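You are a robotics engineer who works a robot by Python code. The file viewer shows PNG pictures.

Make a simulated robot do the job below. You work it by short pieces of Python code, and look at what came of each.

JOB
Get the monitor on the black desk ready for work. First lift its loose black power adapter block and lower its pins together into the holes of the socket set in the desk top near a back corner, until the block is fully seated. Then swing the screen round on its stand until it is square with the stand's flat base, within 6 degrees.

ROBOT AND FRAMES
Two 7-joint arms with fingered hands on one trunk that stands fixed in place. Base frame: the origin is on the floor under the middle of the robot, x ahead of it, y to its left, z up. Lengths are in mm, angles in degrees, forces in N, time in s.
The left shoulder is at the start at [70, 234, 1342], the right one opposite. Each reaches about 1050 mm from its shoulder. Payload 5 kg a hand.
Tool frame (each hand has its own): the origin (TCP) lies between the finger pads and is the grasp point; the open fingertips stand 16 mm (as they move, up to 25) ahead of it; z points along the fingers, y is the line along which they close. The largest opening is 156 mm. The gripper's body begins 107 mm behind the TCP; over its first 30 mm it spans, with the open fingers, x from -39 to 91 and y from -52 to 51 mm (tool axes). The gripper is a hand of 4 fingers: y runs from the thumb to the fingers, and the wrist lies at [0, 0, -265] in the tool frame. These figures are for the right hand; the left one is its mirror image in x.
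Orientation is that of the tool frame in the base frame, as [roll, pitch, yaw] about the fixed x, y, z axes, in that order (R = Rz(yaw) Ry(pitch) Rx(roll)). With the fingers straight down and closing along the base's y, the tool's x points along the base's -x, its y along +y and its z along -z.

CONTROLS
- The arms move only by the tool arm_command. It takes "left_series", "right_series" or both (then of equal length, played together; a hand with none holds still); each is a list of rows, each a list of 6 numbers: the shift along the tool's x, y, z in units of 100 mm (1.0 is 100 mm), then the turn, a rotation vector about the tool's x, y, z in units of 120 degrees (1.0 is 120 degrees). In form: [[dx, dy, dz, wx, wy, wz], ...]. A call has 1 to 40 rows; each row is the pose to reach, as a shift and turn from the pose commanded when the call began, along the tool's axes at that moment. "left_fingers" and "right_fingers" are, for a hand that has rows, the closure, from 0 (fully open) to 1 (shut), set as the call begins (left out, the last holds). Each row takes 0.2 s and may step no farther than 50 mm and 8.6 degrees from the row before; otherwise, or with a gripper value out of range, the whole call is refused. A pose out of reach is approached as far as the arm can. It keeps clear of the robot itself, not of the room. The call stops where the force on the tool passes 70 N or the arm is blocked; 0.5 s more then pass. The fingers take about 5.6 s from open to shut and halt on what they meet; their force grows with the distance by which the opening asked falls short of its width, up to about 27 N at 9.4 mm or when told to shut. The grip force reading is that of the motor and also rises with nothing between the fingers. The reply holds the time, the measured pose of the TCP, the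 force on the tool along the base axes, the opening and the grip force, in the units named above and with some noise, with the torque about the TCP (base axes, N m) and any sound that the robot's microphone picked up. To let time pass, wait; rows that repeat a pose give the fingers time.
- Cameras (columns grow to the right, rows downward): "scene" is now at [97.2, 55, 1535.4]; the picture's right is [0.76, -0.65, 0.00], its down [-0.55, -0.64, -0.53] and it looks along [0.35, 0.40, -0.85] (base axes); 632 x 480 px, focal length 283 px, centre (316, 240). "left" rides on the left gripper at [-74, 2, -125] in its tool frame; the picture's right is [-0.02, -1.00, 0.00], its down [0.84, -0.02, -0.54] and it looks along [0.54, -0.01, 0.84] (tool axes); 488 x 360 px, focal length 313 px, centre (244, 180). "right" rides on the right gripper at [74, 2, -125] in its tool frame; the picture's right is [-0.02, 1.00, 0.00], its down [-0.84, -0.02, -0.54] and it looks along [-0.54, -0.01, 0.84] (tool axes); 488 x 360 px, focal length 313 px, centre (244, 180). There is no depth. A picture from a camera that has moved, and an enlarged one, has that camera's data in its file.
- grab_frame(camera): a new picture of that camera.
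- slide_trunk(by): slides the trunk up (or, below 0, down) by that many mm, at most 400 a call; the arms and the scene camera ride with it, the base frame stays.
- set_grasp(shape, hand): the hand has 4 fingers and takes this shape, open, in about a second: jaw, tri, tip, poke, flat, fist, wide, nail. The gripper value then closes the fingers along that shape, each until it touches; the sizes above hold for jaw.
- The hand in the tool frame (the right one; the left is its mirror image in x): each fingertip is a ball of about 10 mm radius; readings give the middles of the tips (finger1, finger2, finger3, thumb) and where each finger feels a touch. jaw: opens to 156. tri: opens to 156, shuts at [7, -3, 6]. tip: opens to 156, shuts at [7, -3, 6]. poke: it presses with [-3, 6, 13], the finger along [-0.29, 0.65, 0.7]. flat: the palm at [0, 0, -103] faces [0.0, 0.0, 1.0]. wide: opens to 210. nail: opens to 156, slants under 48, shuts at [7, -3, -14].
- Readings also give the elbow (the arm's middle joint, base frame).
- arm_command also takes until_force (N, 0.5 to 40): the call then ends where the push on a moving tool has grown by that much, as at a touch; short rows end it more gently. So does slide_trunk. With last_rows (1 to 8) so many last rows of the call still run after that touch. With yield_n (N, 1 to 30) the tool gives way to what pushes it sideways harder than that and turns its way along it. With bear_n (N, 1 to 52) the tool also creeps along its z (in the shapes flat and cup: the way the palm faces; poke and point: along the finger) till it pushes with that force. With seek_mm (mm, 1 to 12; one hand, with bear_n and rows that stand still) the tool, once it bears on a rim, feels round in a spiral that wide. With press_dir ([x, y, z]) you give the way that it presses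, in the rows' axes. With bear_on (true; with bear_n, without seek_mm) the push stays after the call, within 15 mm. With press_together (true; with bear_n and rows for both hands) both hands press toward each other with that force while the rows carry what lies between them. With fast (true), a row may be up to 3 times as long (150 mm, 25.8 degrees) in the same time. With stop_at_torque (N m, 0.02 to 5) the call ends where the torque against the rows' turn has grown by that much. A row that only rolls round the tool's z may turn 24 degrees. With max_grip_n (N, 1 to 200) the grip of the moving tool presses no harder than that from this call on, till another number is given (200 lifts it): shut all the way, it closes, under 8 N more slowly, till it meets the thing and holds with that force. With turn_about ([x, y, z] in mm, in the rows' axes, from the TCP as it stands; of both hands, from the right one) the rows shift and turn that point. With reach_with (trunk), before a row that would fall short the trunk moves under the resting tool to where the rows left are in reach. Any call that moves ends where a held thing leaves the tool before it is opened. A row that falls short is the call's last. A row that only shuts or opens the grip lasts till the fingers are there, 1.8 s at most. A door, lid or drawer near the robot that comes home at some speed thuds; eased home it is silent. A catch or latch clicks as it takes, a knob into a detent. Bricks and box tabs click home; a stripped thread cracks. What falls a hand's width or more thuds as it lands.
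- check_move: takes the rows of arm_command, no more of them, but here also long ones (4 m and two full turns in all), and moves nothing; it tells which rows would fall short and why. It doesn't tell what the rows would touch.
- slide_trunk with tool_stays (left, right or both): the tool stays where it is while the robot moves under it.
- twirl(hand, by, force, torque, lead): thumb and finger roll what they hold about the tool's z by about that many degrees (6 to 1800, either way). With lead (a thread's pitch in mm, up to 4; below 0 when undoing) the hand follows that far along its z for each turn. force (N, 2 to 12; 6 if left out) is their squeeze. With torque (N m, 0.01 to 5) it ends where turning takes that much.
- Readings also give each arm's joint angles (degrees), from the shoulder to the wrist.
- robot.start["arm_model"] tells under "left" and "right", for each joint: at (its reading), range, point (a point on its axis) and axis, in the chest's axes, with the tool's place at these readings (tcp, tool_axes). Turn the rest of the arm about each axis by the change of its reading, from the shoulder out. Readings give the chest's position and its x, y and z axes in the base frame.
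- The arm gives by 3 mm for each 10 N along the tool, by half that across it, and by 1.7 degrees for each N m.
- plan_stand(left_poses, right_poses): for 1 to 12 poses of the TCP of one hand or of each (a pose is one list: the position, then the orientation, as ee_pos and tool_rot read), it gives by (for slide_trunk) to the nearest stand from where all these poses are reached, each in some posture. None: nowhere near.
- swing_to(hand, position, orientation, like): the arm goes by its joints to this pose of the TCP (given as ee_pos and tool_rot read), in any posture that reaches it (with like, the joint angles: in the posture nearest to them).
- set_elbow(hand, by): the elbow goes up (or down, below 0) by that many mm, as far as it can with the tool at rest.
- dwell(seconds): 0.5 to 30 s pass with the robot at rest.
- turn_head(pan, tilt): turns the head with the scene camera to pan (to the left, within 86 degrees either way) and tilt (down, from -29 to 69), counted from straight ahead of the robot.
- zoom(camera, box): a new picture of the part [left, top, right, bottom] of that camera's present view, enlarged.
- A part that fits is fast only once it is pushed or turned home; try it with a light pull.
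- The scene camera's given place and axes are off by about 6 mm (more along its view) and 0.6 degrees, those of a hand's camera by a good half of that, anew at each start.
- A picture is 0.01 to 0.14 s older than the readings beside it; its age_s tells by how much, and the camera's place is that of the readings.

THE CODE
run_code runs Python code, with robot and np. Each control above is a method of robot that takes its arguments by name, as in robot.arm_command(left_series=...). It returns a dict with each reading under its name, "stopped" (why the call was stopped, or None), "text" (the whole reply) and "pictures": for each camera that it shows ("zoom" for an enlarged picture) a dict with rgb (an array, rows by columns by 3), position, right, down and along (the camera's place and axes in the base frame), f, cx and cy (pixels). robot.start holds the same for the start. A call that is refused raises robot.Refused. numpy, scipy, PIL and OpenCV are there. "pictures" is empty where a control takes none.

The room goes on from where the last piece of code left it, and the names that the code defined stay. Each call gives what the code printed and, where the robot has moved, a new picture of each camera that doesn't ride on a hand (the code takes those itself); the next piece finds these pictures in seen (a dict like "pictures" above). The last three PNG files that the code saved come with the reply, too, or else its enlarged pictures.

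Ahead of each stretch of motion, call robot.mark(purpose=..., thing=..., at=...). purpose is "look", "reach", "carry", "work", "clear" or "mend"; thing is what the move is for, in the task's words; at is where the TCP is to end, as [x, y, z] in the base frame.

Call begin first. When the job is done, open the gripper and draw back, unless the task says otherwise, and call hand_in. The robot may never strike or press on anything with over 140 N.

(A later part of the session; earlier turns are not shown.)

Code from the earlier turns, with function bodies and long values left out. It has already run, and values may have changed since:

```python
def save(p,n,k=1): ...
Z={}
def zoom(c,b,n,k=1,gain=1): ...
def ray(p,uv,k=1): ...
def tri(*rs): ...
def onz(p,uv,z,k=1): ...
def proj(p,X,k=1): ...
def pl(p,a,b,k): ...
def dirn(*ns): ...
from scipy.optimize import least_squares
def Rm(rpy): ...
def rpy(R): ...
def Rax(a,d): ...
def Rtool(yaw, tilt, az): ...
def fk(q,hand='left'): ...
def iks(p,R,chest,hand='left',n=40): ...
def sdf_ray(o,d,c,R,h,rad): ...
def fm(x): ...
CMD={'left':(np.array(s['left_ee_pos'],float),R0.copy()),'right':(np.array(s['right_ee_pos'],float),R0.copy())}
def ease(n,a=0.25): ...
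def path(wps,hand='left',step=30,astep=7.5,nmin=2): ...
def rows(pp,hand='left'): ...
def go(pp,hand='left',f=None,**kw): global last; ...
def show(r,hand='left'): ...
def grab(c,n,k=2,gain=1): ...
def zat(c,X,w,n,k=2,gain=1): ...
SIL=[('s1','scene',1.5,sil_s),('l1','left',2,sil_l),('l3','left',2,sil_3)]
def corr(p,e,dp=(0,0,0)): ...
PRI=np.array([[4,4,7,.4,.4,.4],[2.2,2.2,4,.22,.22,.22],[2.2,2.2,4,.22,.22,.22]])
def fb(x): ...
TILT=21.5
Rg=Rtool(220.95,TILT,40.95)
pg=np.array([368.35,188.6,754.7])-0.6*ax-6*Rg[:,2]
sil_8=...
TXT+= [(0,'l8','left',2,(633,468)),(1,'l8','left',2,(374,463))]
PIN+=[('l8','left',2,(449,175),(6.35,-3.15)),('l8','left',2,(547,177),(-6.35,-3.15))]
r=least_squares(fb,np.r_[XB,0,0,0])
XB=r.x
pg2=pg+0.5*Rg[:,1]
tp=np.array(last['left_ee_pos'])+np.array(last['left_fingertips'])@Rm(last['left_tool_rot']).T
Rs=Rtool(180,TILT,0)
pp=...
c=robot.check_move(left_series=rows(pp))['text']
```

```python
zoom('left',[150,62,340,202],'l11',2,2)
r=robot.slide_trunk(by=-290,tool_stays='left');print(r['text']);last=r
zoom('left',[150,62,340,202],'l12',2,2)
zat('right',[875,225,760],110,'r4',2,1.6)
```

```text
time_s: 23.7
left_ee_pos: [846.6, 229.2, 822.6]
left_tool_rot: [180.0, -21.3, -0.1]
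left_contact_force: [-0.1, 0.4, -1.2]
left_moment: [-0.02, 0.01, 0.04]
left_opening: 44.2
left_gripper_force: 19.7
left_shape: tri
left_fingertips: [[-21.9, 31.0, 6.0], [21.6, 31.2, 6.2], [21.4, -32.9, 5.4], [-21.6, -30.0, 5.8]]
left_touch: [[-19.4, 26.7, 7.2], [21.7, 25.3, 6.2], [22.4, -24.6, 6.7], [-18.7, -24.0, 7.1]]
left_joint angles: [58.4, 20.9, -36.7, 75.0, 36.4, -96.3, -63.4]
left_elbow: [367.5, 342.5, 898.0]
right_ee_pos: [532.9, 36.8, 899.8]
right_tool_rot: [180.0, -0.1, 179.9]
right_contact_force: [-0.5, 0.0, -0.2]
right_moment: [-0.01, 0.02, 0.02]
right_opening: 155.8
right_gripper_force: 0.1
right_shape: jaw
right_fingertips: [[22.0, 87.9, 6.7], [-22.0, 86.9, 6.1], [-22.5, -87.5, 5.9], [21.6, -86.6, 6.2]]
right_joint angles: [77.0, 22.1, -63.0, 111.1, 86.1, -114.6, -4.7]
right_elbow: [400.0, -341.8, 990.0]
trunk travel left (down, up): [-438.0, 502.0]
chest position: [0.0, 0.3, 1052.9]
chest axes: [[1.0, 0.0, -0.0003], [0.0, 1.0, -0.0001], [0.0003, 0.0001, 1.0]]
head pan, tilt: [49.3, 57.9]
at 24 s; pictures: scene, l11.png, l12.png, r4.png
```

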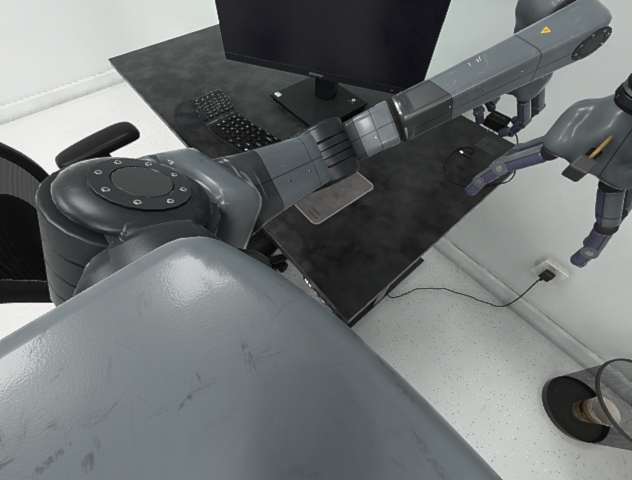

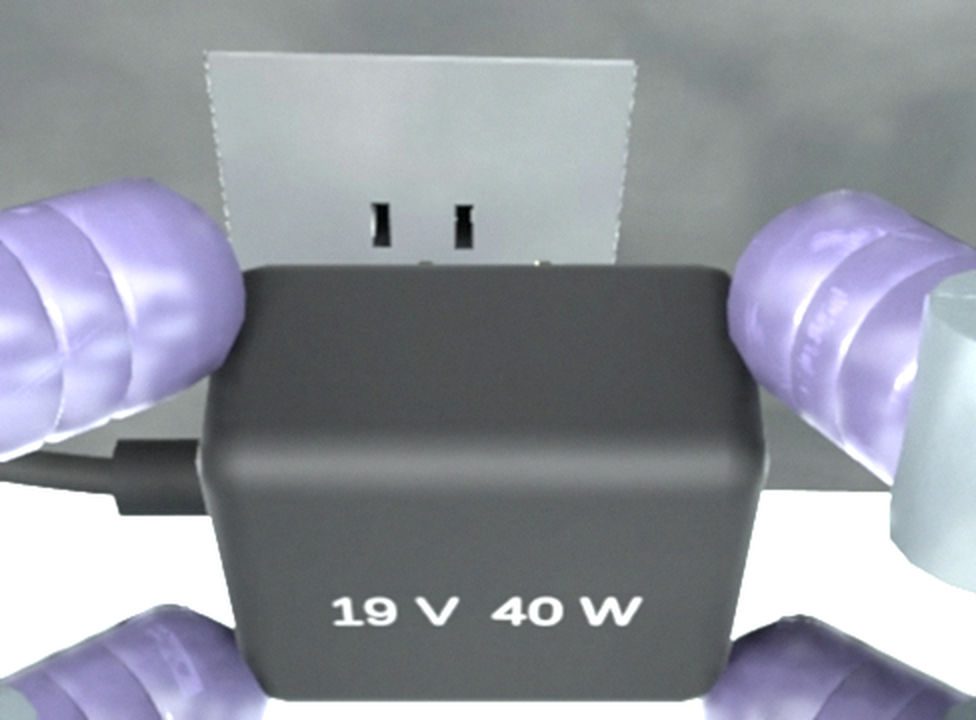

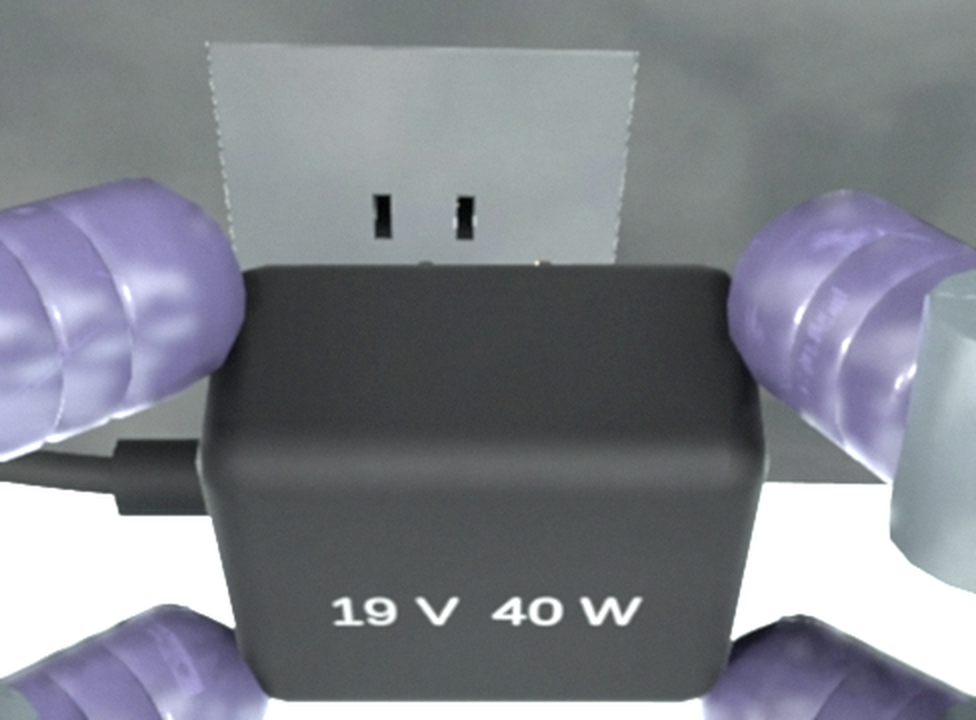

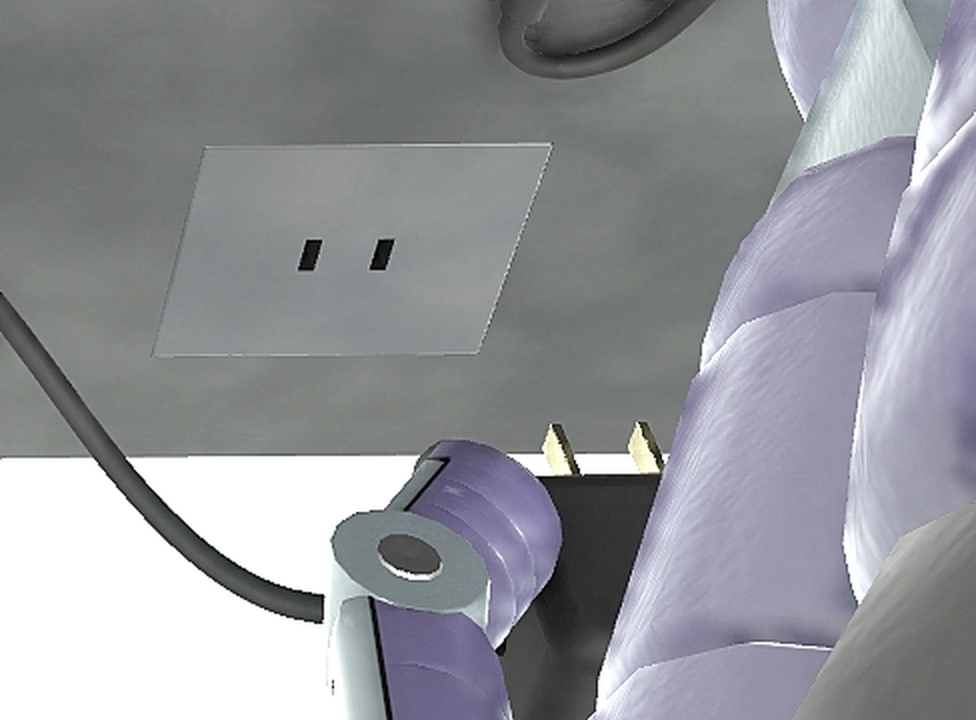

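```python
EL=XB[14:20].copy();HB=XB[4:7].copy();RB=XB[7]
sil_12=[(275,264),(490,264.5),(700,265),(722,271),(763,420),(770,465),(748,570),(728,660),(715,690),(690,701),(490,701),(290,701),(262,692),(242,660),(218,560),(195,462),(203,410),(250,271)]
SOCK=[('l12','left',(208,42),(-30,-30)),('l12','left',(638,51),(-30,30)),('l12','left',(383,216.5),(0,-6.35)),('l12','left',(465,218),(0,6.35)),
('l11','left',(206,51),(-30,-30)),('l11','left',(636,60),(-30,30)),('l11','left',(381.5,225),(0,-6.35)),('l11','left',(463.5,227),(0,6.35)),
('r4','right',(204,147),(-30,-30)),('r4','right',(552,143),(-30,30)),('r4','right',(153,355),(30,-30)),('r4','right',(480,353),(30,30)),('r4','right',(310,255),(0,-6.35)),('r4','right',(382.5,254.5),(0,6.35)),
('r2','right',(122,42),(-30,-30)),('r2','right',(955,31),(-30,30)),('r2','right',(41,706),(30,-30)),('r2','right',(840,695),(30,30)),('r2','right',(400.5,379.5),(0,-6.35)),('r2','right',(574.5,376.5),(0,6.35))]
PIN2=[('l12','left',(426,261),(-3.15,-6.35)),('l12','left',(543,261),(-3.15,6.35)),('r4','right',(556,423),(-3.15,-6.35)),('r4','right',(643,422),(-3.15,6.35))]
def fs(x,ln='l12',sil=sil_12,txt=[(642,598),(347,597)]):
    c=x[:3];R=Rm(x[3:6]);S=x[6:9];Ry=Rax([0,0,1],x[9]);E={'left':EL,'right':x[10:16]};e=[]
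    p=corr(Z[ln],EL)
    for q in sil:o,d=ray(p,q,2);e.append(sdf_ray(o,d,c,R,HB[[1,0,2]],RB)/.15)
    for T,q in zip(XB[26:30].reshape(2,2),txt):
        o,d=ray(p,q,2);e+=list(np.cross(c+R@[T[1],-T[0],HB[2]]-o,d)/.25)
    for n,cam,q,xy in PIN2:
        o,d=ray(corr(Z[n],E[cam]),q,2);e+=list(np.cross(c+R@np.r_[xy,-30]-o,d)/.2)
    for n,cam,q,xy in SOCK:
        o,d=ray(corr(Z[n],E[cam]),q,2);e+=list(np.cross(S+Ry@np.r_[xy,0]-o,d)/(.8 if n=='r2' else .3))
    return np.r_[e,x[10:16]/PRI[2]]
r=least_squares(fs,np.r_[849,229,812,0,0,0,900,221,720,0,np.zeros(6)]);XS=r.x;print(XS,r.cost);print(np.sqrt(np.diag(np.linalg.inv(r.jac.T@r.jac))))
pt,Rt=np.array(last['left_ee_pos']),Rm(last['left_tool_rot'])
tip_t=Rt.T@(XS[:3]+Rm(XS[3:6])@[0,0,-30]-pt);Rb_t=Rt.T@Rm(XS[3:6]);print(tip_t)
Rs2=Rax([0,0,1],XS[9])@Rb_t.T;print(rpy(Rs2));ps=XS[6:9]-Rs2@tip_t;print(ps)
```

```text
[850.27 229.32 811.     0.1    0.58   1.67 894.22 220.63 718.86   0.16   2.65  -3.76  -0.97   0.09  -0.24  -0.4 ] 21.536584767436246
[0.16 0.05 0.15 0.18 0.31 0.23 0.32 0.11 0.36 0.2  1.28 1.19 0.86 0.09 0.1  0.14]
[-11.98  -0.17  39.98]
[179.91 -21.88  -1.58]
[890.43 220.63 760.43]
at 24 s; pictures: none, as the robot has not moved
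```

```python
CMD['left']=(np.array([845.5,228.5,822.0]),Rs)
pp=path([(ps+[-12,2,30],Rs2),(ps+[0,0,7],Rs2)],step=14)
c=robot.check_move(left_series=rows(pp+[(ps+[0,0,-24],Rs2)]))['text'];print(c)
if c.startswith('every'):
    go(pp)
    zoom('left',[150,62,340,202],'l13',2,2)
    zat('right',[894,221,728],70,'r5',2,1.6)
```

```text
every row is in reach
left fingertips at the last pose, as now bent (base frame): [[872.0, 190.0, 722.0], [913.0, 189.0, 739.0], [915.0, 252.0, 739.0], [874.0, 251.0, 722.0]]
time_s: 25.5
left_ee_pos: [891.6, 222.2, 766.2]
left_tool_rot: [-179.9, -22.0, -1.6]
left_contact_force: [1.1, -1.1, -0.5]
left_moment: [0.01, 0.0, -0.02]
left_opening: 44.2
left_gripper_force: 19.9
left_shape: tri
left_fingertips: [[-21.9, 31.0, 6.0], [21.6, 31.2, 6.2], [21.4, -32.9, 5.4], [-21.6, -30.0, 5.8]]
left_touch: [[-19.5, 25.9, 7.0], [22.2, 25.4, 6.7], [21.9, -24.9, 5.9], [-19.9, -23.6, 6.9]]
left_joint angles: [61.1, 16.3, -40.3, 60.3, 35.6, -85.6, -67.9]
left_elbow: [383.1, 311.5, 909.4]
left joints allow a turn about the tool's z of: [110.0, -220.0]
trunk travel left (down, up): [-438.0, 502.0]
chest position: [0.0, 0.2, 1052.9]
head pan, tilt: [49.3, 57.9]
at 26 s; pictures: scene, l13.png, r5.png
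```

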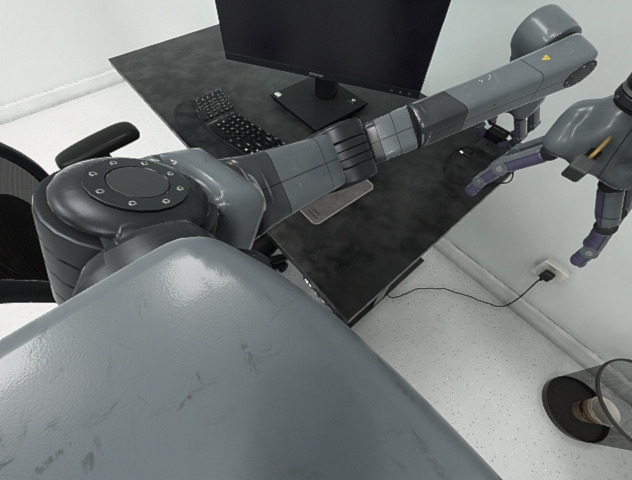

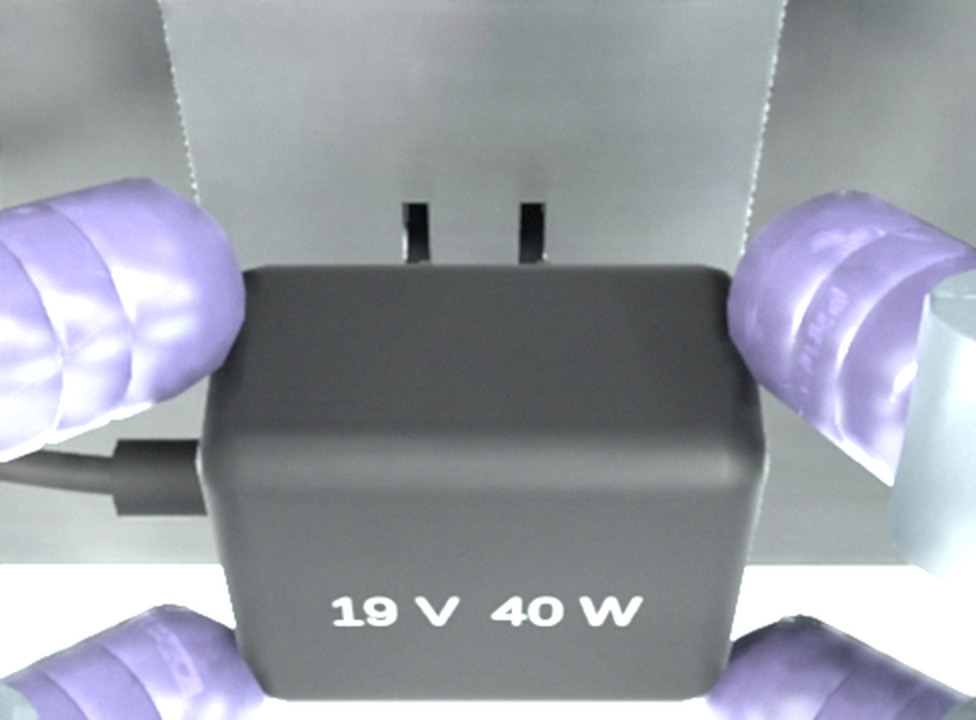

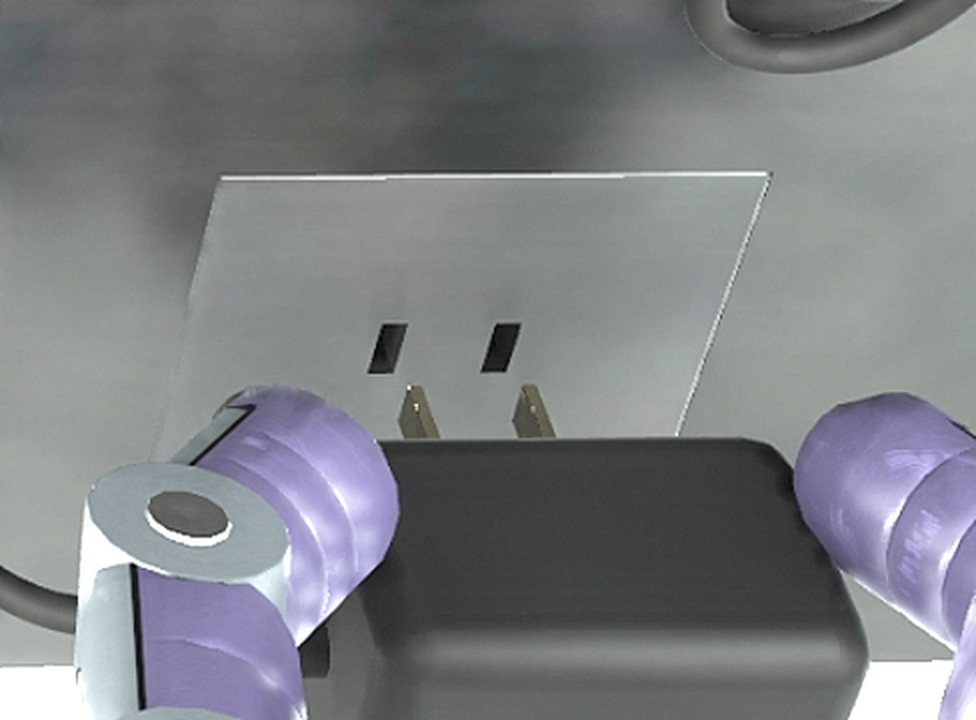

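```python
ER=XS[10:16].copy();pL=corr(Z['l13'],EL);pR=corr(Z['r5'],ER)
A=[tri(ray(pL,a,2),ray(pR,b,2)) for a,b in [((415.5,203),(395,324)),((532.5,203),(508.5,323)),((426,261),(415.5,385)),((543,261),(530,384.5))]]
for a in A:print(a)
d=(A[2][0]+A[3][0])/2+[3.15,0,0]-((A[0][0]+A[1][0])/2+[4.3,0,0]);print('pin - slot',d)
print('slot len',onz(pR,(381,373),A[0][0][2],2)-onz(pR,(395,324),A[0][0][2],2))
print('by kinematics',np.array(last['left_ee_pos'])+Rm(last['left_tool_rot'])@tip_t-XS[6:9])
```

```text
(array([887.79, 213.43, 720.29]), [0.3, 0.3])
(array([887.65, 225.99, 720.39]), [0.3, 0.3])
(array([891.06, 214.6 , 725.71]), [0.3, 0.3])
(array([890.78, 227.12, 725.96]), [0.3, 0.3])
pin - slot [2.05 1.15 5.49]
slot len [8.9  0.08 0.  ]
by kinematics [1.26 1.7  5.78]
at 26 s; pictures: none, as the robot has not moved
```

```python
robot.mark(purpose='work',thing='power adapter block into the socket',at=[890,221,745])
p0=CMD['left'][0]+[-1.6,-1.2,0]
go([(p0+[0,0,-z],Rs2) for z in (1.5,3,4.5,6,7.5,9,10.5,12)],until_force=5)
zoom('left',[150,62,340,202],'l14',2,2)
zat('right',[894,221,728],70,'r6',2,1.6)
```

```text
time_s: 27.7
left_ee_pos: [890.6, 220.9, 757.5]
left_tool_rot: [-179.9, -21.9, -1.6]
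left_contact_force: [0.1, 1.5, -1.7]
left_moment: [0.01, 0.07, -0.01]
left_opening: 44.3
left_gripper_force: 20.3
left_shape: tri
left_fingertips: [[-21.9, 31.0, 6.0], [21.6, 31.2, 6.2], [21.4, -32.9, 5.4], [-22.1, -29.9, 6.4]]
left_touch: [[-18.5, 25.9, 7.2], [22.0, 25.6, 6.2], [21.6, -24.9, 6.2], [-20.0, -24.7, 6.5]]
left_joint angles: [60.2, 16.5, -40.4, 60.8, 35.4, -85.1, -67.6]
left_elbow: [379.7, 310.9, 904.2]
left joints allow a turn about the tool's z of: [110.0, -210.0]
trunk travel left (down, up): [-438.0, 502.0]
chest position: [-0.1, 0.3, 1052.9]
head pan, tilt: [49.3, 57.9]
stopped in row 8 (left hand): the force on the tool changed by as much as was asked; the commanded pose now lies on the row's line, as far along as the tool got
at 28 s; pictures: scene, l14.png, r6.png
```

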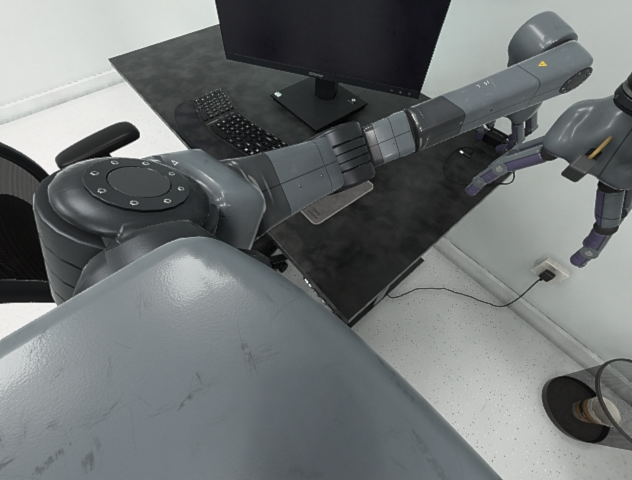

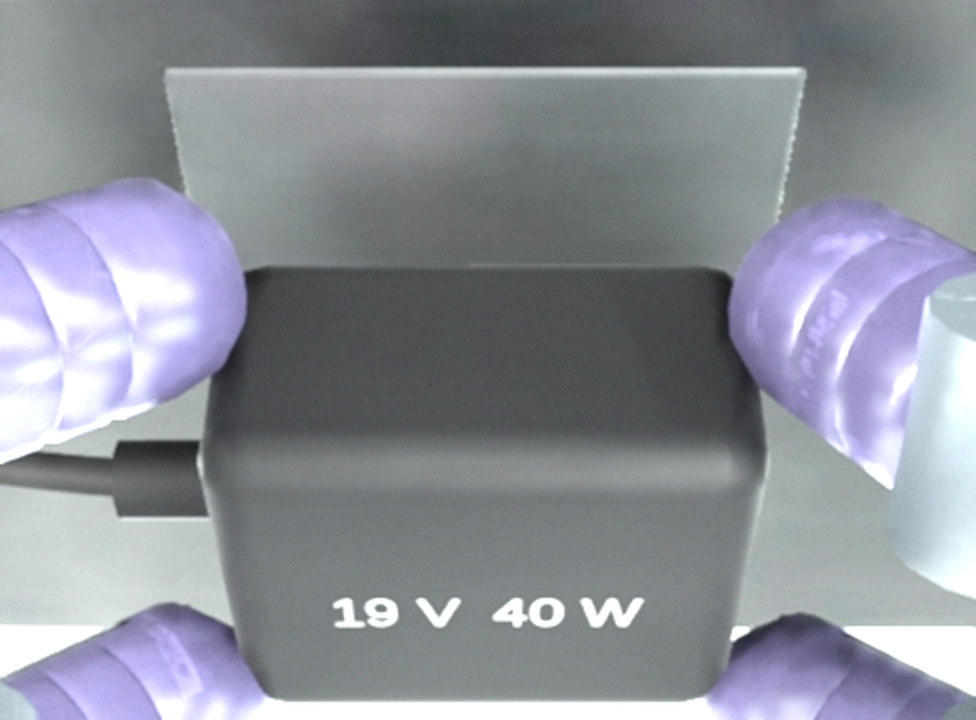

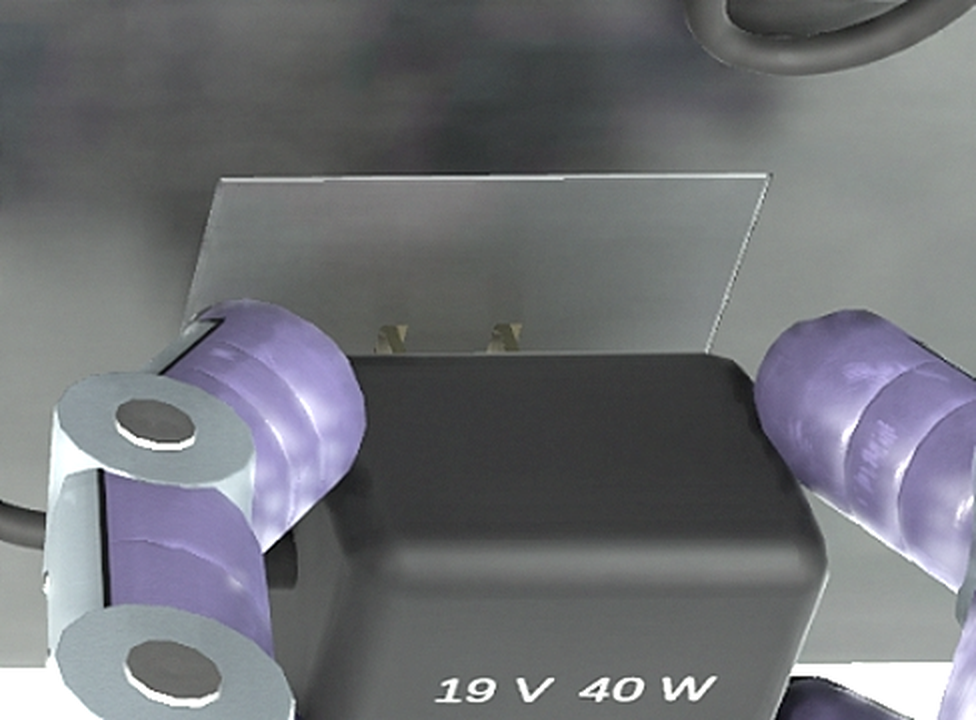

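```python
p0=CMD['left'][0].copy();CMD['left']=(p0,Rs2)
go([(p0+[0.02*z,0,-z],Rs2) for z in np.arange(2,21,2)],until_force=32,max_grip_n=27,f=1.0)
zoom('left',[150,62,340,202],'l15',2,2)
zat('right',[894,221,728],70,'r7',2,1.6)
```

```text
time_s: 29.9
left_ee_pos: [888.6, 220.9, 748.8]
left_tool_rot: [-179.8, -22.7, -1.5]
left_contact_force: [-0.9, 2.5, 15.5]
left_moment: [0.06, -0.05, 0.0]
left_opening: 44.1
left_gripper_force: 26.9
left_shape: tri
left_fingertips: [[-21.9, 31.0, 6.0], [21.8, 30.9, 5.2], [21.4, -32.9, 5.4], [-21.9, -29.8, 6.2]]
left_touch: [[-19.2, 25.5, 6.7], [22.4, 24.0, 4.3], [21.4, -26.0, 5.7], [-20.2, -25.2, 7.2]]
left_joint angles: [59.1, 16.6, -40.5, 61.1, 34.8, -83.7, -67.4]
left_elbow: [378.0, 313.7, 899.2]
left joints allow a turn about the tool's z of: [110.0, -210.0]
trunk travel left (down, up): [-438.0, 502.0]
chest position: [-0.6, -0.2, 1052.6]
head pan, tilt: [49.3, 57.9]
at 30 s; pictures: scene, l15.png, r7.png
```

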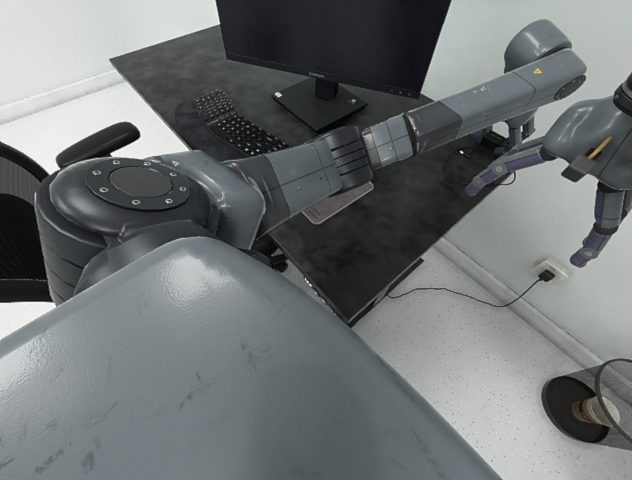

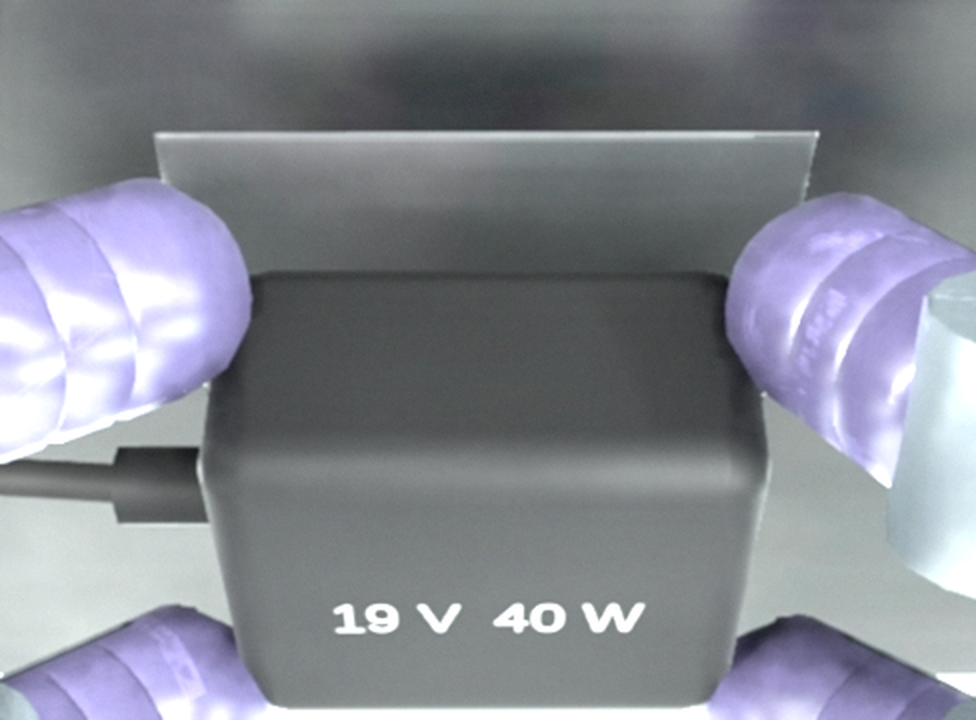

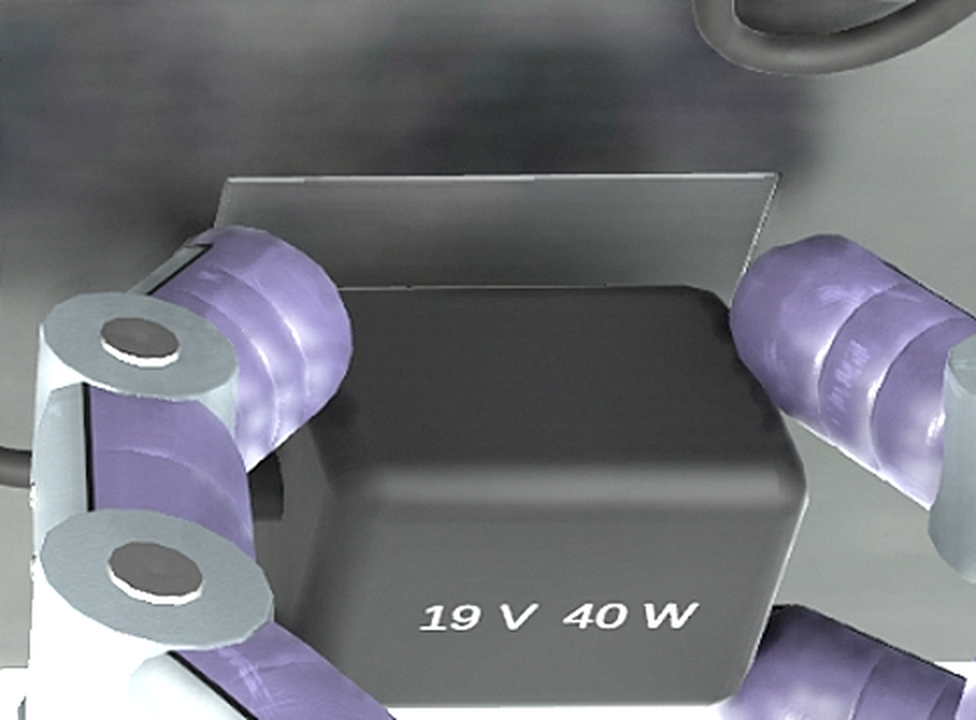

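```python
p0=CMD['left'][0].copy()
go([(p0+[min(z,6)*0.15+0.05*z,0,-z],Rax([0,1,0],min(z,8)*0.1)@Rs2) for z in np.arange(2,15,2)],until_force=16)
zoom('left',[150,62,340,212],'l16',2,2)
zat('right',[894,221,732],76,'r8',2,1.6)
```

```text
time_s: 31.7
left_ee_pos: [890.6, 220.2, 744.3]
left_tool_rot: [180.0, -21.8, -1.4]
left_contact_force: [-2.9, 5.5, 29.3]
left_moment: [-0.03, 0.3, 0.05]
left_opening: 45.8
left_gripper_force: 27.0
left_shape: tri
left_fingertips: [[-21.6, 30.1, 4.7], [21.8, 30.0, 5.2], [21.9, -32.3, 5.4], [-22.5, -29.7, 4.9]]
left_touch: [[-21.3, 26.3, 9.2], [22.6, 24.7, 5.2], [21.8, -26.3, 5.9], [-20.1, -26.3, 7.1]]
left_joint angles: [60.0, 15.7, -40.6, 58.6, 35.2, -83.5, -68.0]
left_elbow: [379.9, 306.7, 899.5]
left joints allow a turn about the tool's z of: [110.0, -220.0]
trunk travel left (down, up): [-438.0, 502.0]
chest position: [-2.9, 0.1, 1052.3]
head pan, tilt: [49.3, 57.9]
at 32 s; pictures: scene, l16.png, r8.png
```

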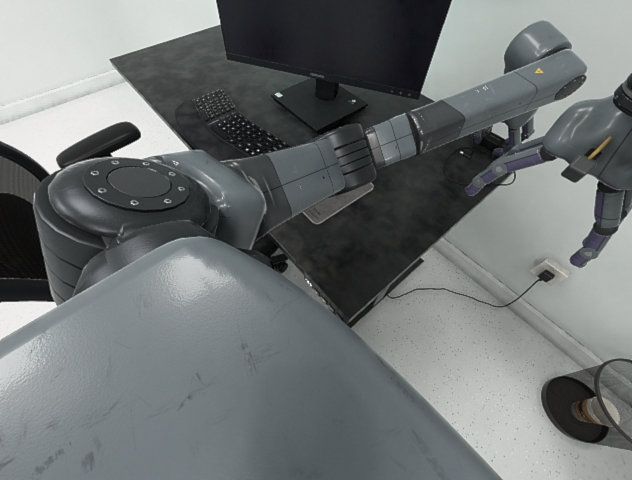

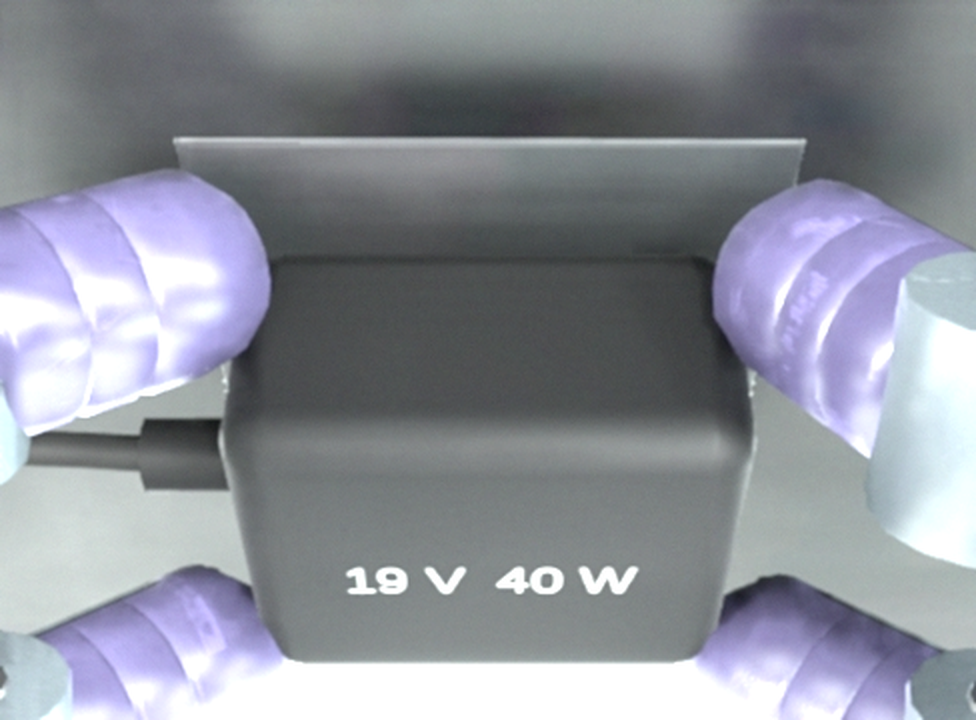

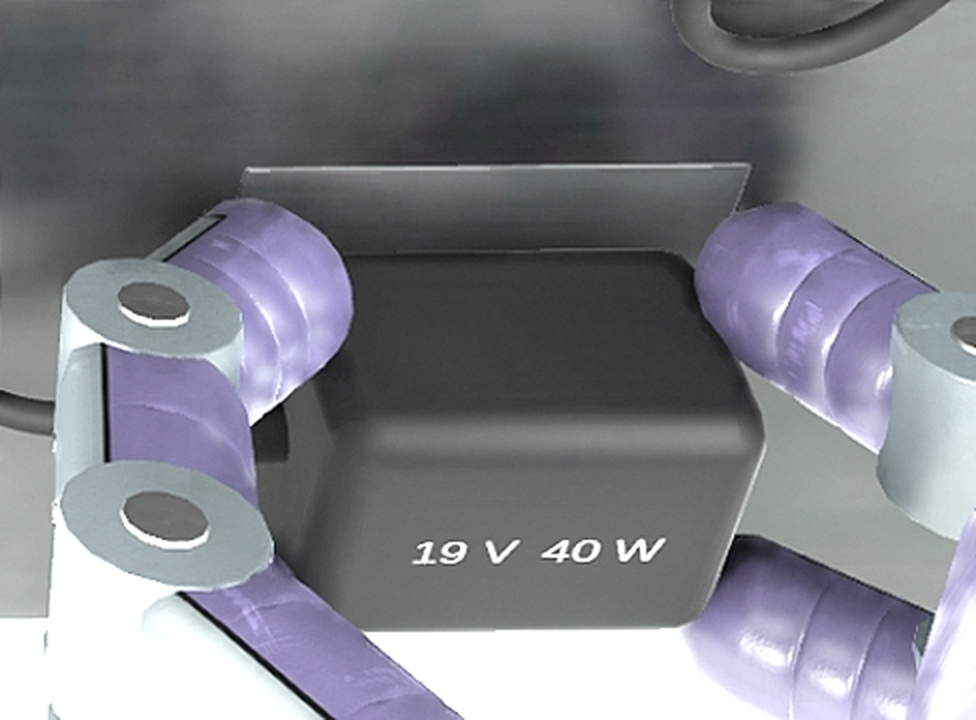

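```python
def rel(ln,rn,cl,cr,tl,tr):
    pL=corr(Z[ln],EL);pR=corr(Z[rn],ER)
    # shift each camera so that the plate's near corners fit
    S=XS[6:9];Ry=Rax([0,0,1],XS[9]);C=[S+Ry@[-30,-30,0],S+Ry@[-30,30,0]]
    for p,cs in((pL,cl),(pR,cr)):
        sh=[]
        for X,q in zip(C,cs):
            o,d=ray(p,q,2);v=X-o;sh.append(v-(v@d)*d)
        p['position']=p['position']+np.mean(sh,0)
    T=[tri(ray(pL,a,2),ray(pR,b,2)) for a,b in zip(tl,tr)]
    print([ (t[0]-S,t[1]) for t in T])
    for p,ts in((pL,tl),(pR,tr)):
        out=[]
        for q in ts:
            o,d=ray(p,q,2);out.append((o+d*(S[0]-2.27-o[0])/d[0]-S)[2]-28.1)
        print('gap if centred',out)
rel('l14','r6',[(166,69),(805,69)],[(220,179),(771,174)],[(643,598),(347,597)],[(718,676),(454,678)])
rel('l15','r7',[(155,133),(819,131)],[(228,179),(778,174)],[(645,605),(348,603)],[(700,603),(438,605)])
rel('l16','r8',[(174,138),(806,140)],[(246,168),(750,163)],[(639,568),(360,567)],[(667,538),(428,541)])
```

```text
[(array([-2.86, 14.78, 41.34]), [0.2, 0.2]), (array([ -3.08, -12.73,  41.53]), [0.2, 0.2])]
gap if centred [np.float64(13.082308735159607), np.float64(13.069992322869005)]
gap if centred [np.float64(12.634383949942638), np.float64(12.730216355738115)]
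[(array([-4.52, 14.43, 34.16]), [0.2, 0.2]), (array([ -3.94, -12.84,  33.71]), [0.0, 0.0])]
gap if centred [np.float64(4.727048698077645), np.float64(4.512701752747738)]
gap if centred [np.float64(4.445962456378332), np.float64(4.514861212013464)]
[(array([-2.61, 14.82, 30.68]), [0.1, 0.1]), (array([ -2.38, -12.76,  30.61]), [0.0, 0.0])]
gap if centred [np.float64(2.4695256990287575), np.float64(2.4716733459170186)]
gap if centred [np.float64(2.2374498534845983), np.float64(2.408523279005884)]
at 32 s; pictures: none, as the robot has not moved
```

```python
print(CMD['left'][0],rpy(CMD['left'][1]))
R3=Rm([180,-19,-1.2]);p3=np.array([891.8,220.5,750.3])
c=robot.check_move(left_series=rows([(p3,R3),(p3+[1,0,-28],R3)]))['text'];print(c)
if c.startswith('every'):
    go(path([([890.5,220.7,746],Rm([180,-21.6,-1.5]))],step=10))
    pu,Ru=CMD['left']
    go([(pu,Ru)]+path([(p3,R3)],step=3,nmin=3),f=0.66)
    zoom('left',[150,62,340,212],'l17',2,2)
    zat('right',[894,221,732],76,'r9',2,1.6)
```

```text
[892.6 220.9 723.5] [179.89 -21.08  -1.57]
every row is in reach
left fingertips at the last pose, as now bent (base frame): [[872.0, 190.0, 711.0], [914.0, 189.0, 725.0], [915.0, 251.0, 725.0], [873.0, 250.0, 711.0]]
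time_s: 32.7
left_ee_pos: [890.6, 220.3, 744.8]
left_tool_rot: [180.0, -21.6, -1.5]
left_contact_force: [2.1, 0.7, -0.2]
left_moment: [0.0, -0.01, -0.04]
left_opening: 45.7
left_gripper_force: 26.7
left_shape: tri
left_fingertips: [[-21.6, 30.1, 4.7], [21.8, 30.0, 5.2], [22.2, -31.4, 6.2], [-22.5, -29.7, 4.9]]
left_touch: [[-19.5, 25.4, 6.9], [21.8, 23.7, 4.9], [22.5, -26.1, 4.9], [-19.4, -24.4, 5.5]]
left_joint angles: [59.9, 16.1, -40.5, 59.8, 35.2, -84.4, -67.6]
left_elbow: [380.4, 310.9, 900.1]
left joints allow a turn about the tool's z of: [110.0, -210.0]
trunk travel left (down, up): [-438.0, 502.0]
chest position: [1.1, 2.1, 1052.1]
head pan, tilt: [49.3, 57.9]
time_s: 34.3
left_ee_pos: [891.1, 219.4, 750.2]
left_tool_rot: [-179.9, -19.1, -1.5]
left_contact_force: [0.0, 0.7, 0.2]
left_moment: [0.01, 0.03, 0.04]
left_opening: 50.9
left_gripper_force: 0.1
left_shape: tri
left_fingertips: [[-22.1, 34.2, 5.9], [21.8, 33.8, 6.1], [22.1, -34.9, 5.9], [-22.3, -34.4, 5.7]]
left_joint angles: [62.3, 14.6, -40.8, 55.9, 36.4, -86.1, -68.9]
left_elbow: [385.7, 300.0, 912.5]
left joints allow a turn about the tool's z of: [110.0, -230.0]
trunk travel left (down, up): [-438.0, 502.0]
chest position: [0.8, 1.8, 1052.5]
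head pan, tilt: [49.3, 57.9]
at 34 s; pictures: scene, l17.png, r9.png
```

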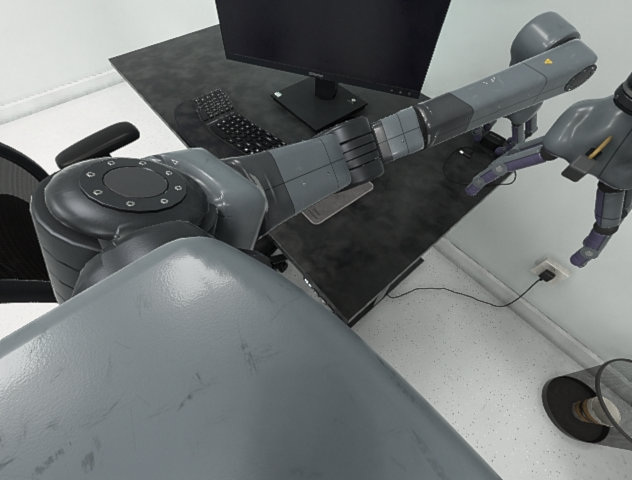

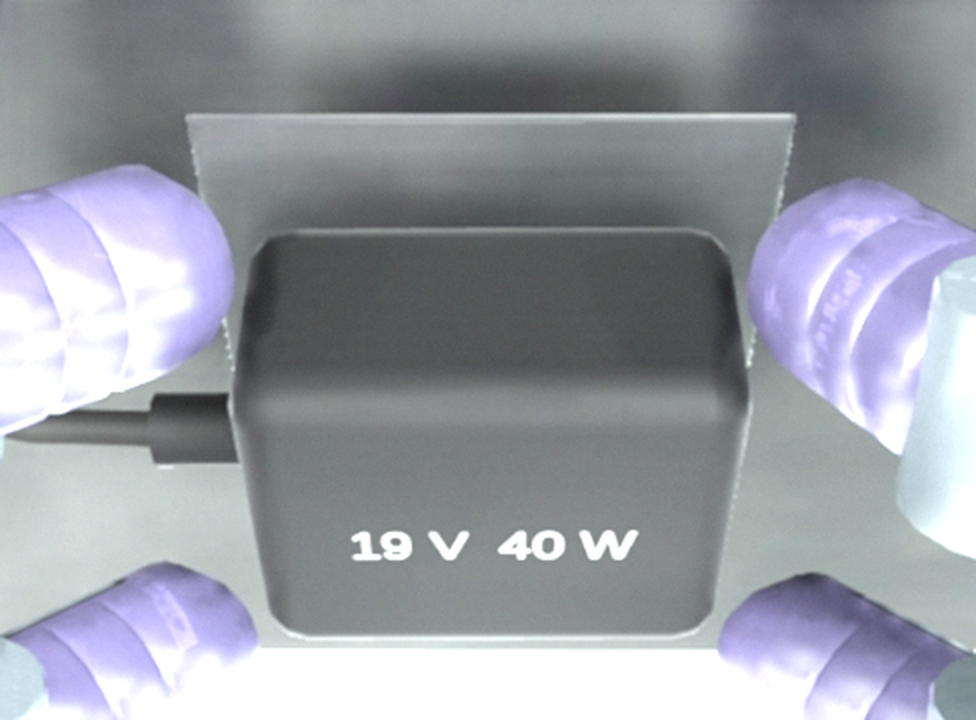

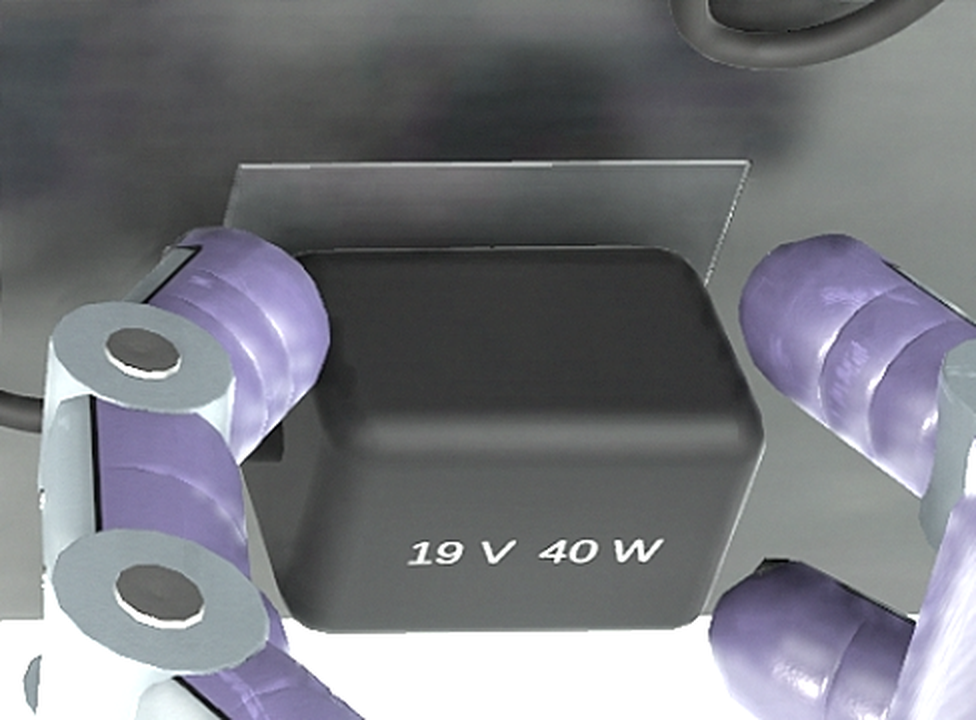

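```python
rel('l17','r9',[(186,114),(796,114)],[(239,164),(750,160)],[(639,532),(365,531)],[(665,539),(424,542)])
go([(p3,R3)],f=1.0,max_grip_n=24)
if last['left_gripper_force']>15 and last['left_opening']>36:
    go([(p3+[0.04*z,0,-z],R3) for z in np.arange(3,25,3)],until_force=30)
zoom('left',[150,62,340,212],'l18',2,2)
zat('right',[894,221,732],76,'r10',2,1.6)
```

```text
[(array([-2.61, 14.83, 30.65]), [0.0, 0.0]), (array([ -2.26, -12.68,  30.47]), [0.2, 0.2])]
gap if centred [np.float64(2.248433501929661), np.float64(2.1671409225722513)]
gap if centred [np.float64(2.365125723441132), np.float64(2.583227534990918)]
time_s: 35.3
left_ee_pos: [890.7, 219.6, 750.1]
left_tool_rot: [-179.9, -19.1, -1.6]
left_contact_force: [-2.1, 1.2, -0.2]
left_mean force: [-0.76, 0.75, 0.13]
left_moment: [0.01, -0.03, -0.07]
left_opening: 45.1
left_gripper_force: 24.0
left_shape: tri
left_fingertips: [[-22.3, 29.3, 5.1], [21.4, 30.3, 4.7], [22.2, -32.6, 6.6], [-23.2, -30.2, 4.2]]
left_touch: [[-17.5, 24.9, 7.6], [21.8, 24.1, 6.6], [22.0, -25.4, 8.6], [-19.1, -25.5, 6.0]]
left_joint angles: [62.3, 14.7, -40.8, 56.0, 36.4, -86.1, -68.9]
left_elbow: [385.7, 300.0, 912.5]
left joints allow a turn about the tool's z of: [110.0, -230.0]
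trunk travel left (down, up): [-438.0, 502.0]
chest position: [0.6, 1.8, 1052.5]
head pan, tilt: [49.3, 57.9]
time_s: 37.7
left_ee_pos: [890.4, 219.9, 748.0]
left_tool_rot: [-179.7, -19.3, -1.7]
left_contact_force: [-5.2, 1.9, 5.7]
left_moment: [0.09, 0.04, -0.04]
left_opening: 45.8
left_gripper_force: 23.9
left_shape: tri
left_fingertips: [[-22.3, 29.3, 5.1], [21.4, 30.3, 4.7], [22.2, -32.6, 6.6], [-23.2, -30.2, 4.2]]
left_touch: [[-16.9, 24.9, 6.6], [22.1, 24.5, 6.1], [22.0, -25.6, 6.9], [-18.7, -25.3, 6.1]]
left_joint angles: [62.2, 14.5, -40.9, 55.4, 36.2, -85.6, -69.1]
left_elbow: [388.1, 301.9, 913.0]
left joints allow a turn about the tool's z of: [110.0, -230.0]
trunk travel left (down, up): [-439.0, 501.0]
chest position: [-1.6, -0.5, 1052.1]
head pan, tilt: [49.3, 57.9]
heard: snap
stopped in row 8 (left hand): the force on the tool changed by as much as was asked; the commanded pose now lies on the row's line, as far along as the tool got
at 38 s; pictures: scene, l18.png, r10.png
```

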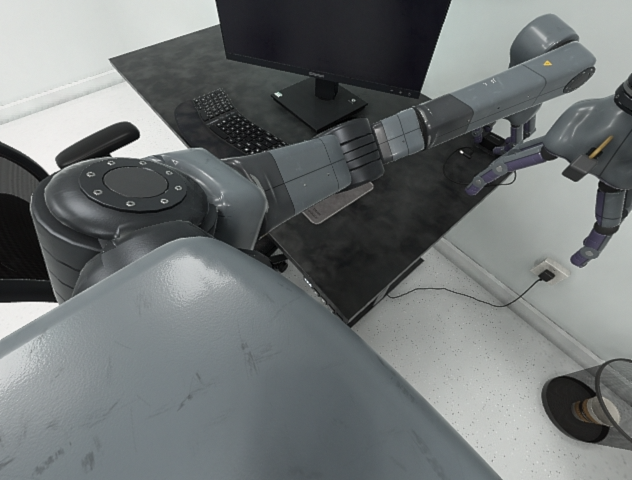

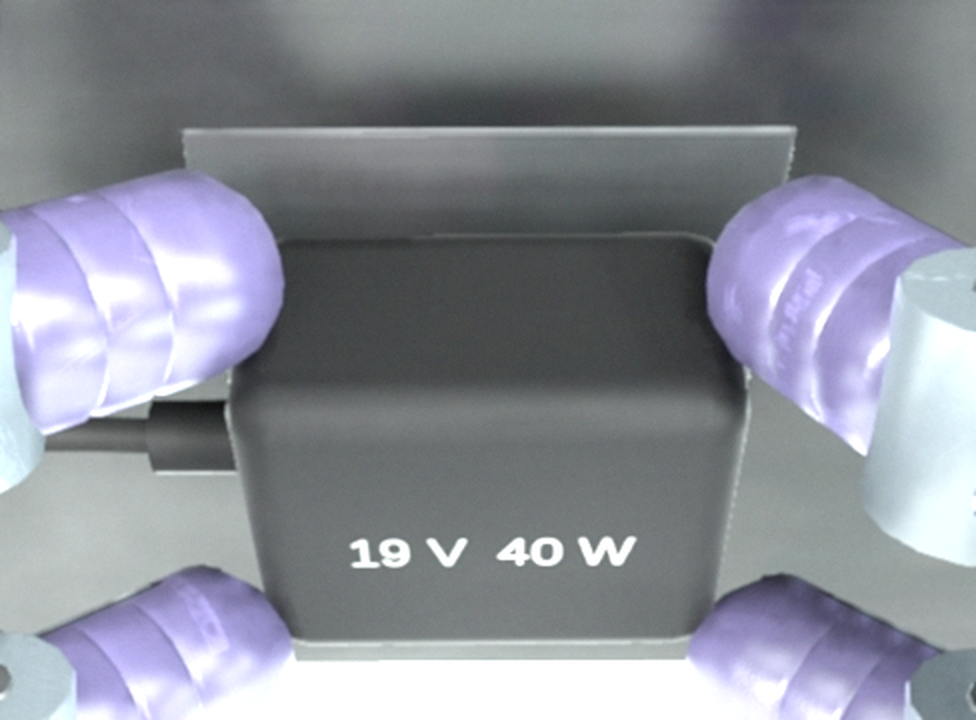

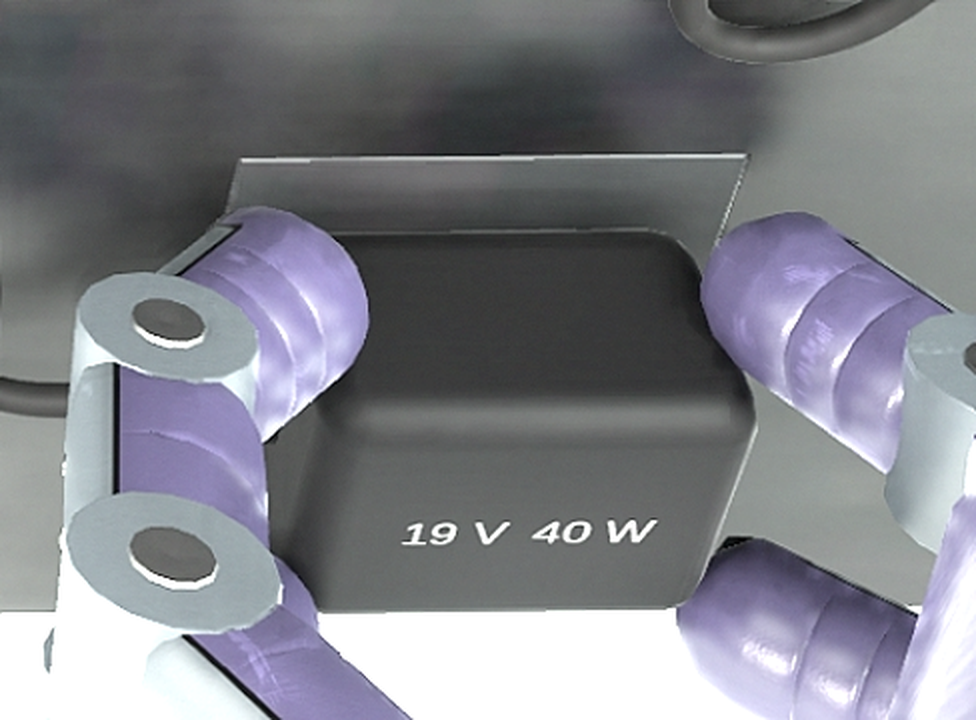

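```python
rel('l18','r10',[(182,129),(797,126)],[(241,158),(748,154)],[(637,537),(364,539)],[(659,520),(418,523)])
p0,Rq=CMD['left']
go([(p0+[-1,0,z],Rq) for z in (3,6,9)],until_force=12)
zoom('left',[150,62,340,212],'l19',2,2)
zat('right',[894,221,732],76,'r11',2,1.6)
```

```text
[(array([-2.38, 14.78, 29.24]), [0.2, 0.2]), (array([ -1.79, -12.84,  29.03]), [0.1, 0.1])]
gap if centred [np.float64(1.243228487507757), np.float64(1.413577738503271)]
gap if centred [np.float64(0.8944213532756962), np.float64(1.1430478743639227)]
time_s: 38.6
left_ee_pos: [890.3, 219.9, 748.5]
left_tool_rot: [-179.7, -18.9, -1.7]
left_contact_force: [-4.0, 2.2, -2.7]
left_moment: [0.05, 0.04, -0.07]
left_opening: 45.6
left_gripper_force: 23.8
left_shape: tri
left_fingertips: [[-22.3, 29.3, 5.1], [21.4, 30.3, 4.7], [22.2, -32.6, 6.6], [-23.2, -30.2, 4.2]]
left_touch: [[-17.1, 24.5, 6.8], [21.3, 24.0, 6.8], [21.7, -25.3, 7.0], [-19.4, -24.7, 5.5]]
left_joint angles: [62.3, 14.5, -40.8, 55.7, 36.2, -86.2, -69.0]
left_elbow: [388.9, 300.4, 917.6]
left joints allow a turn about the tool's z of: [110.0, -230.0]
trunk travel left (down, up): [-439.0, 501.0]
chest position: [-0.1, -0.0, 1053.6]
head pan, tilt: [49.3, 57.9]
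at 39 s; pictures: scene, l19.png, r11.png
```

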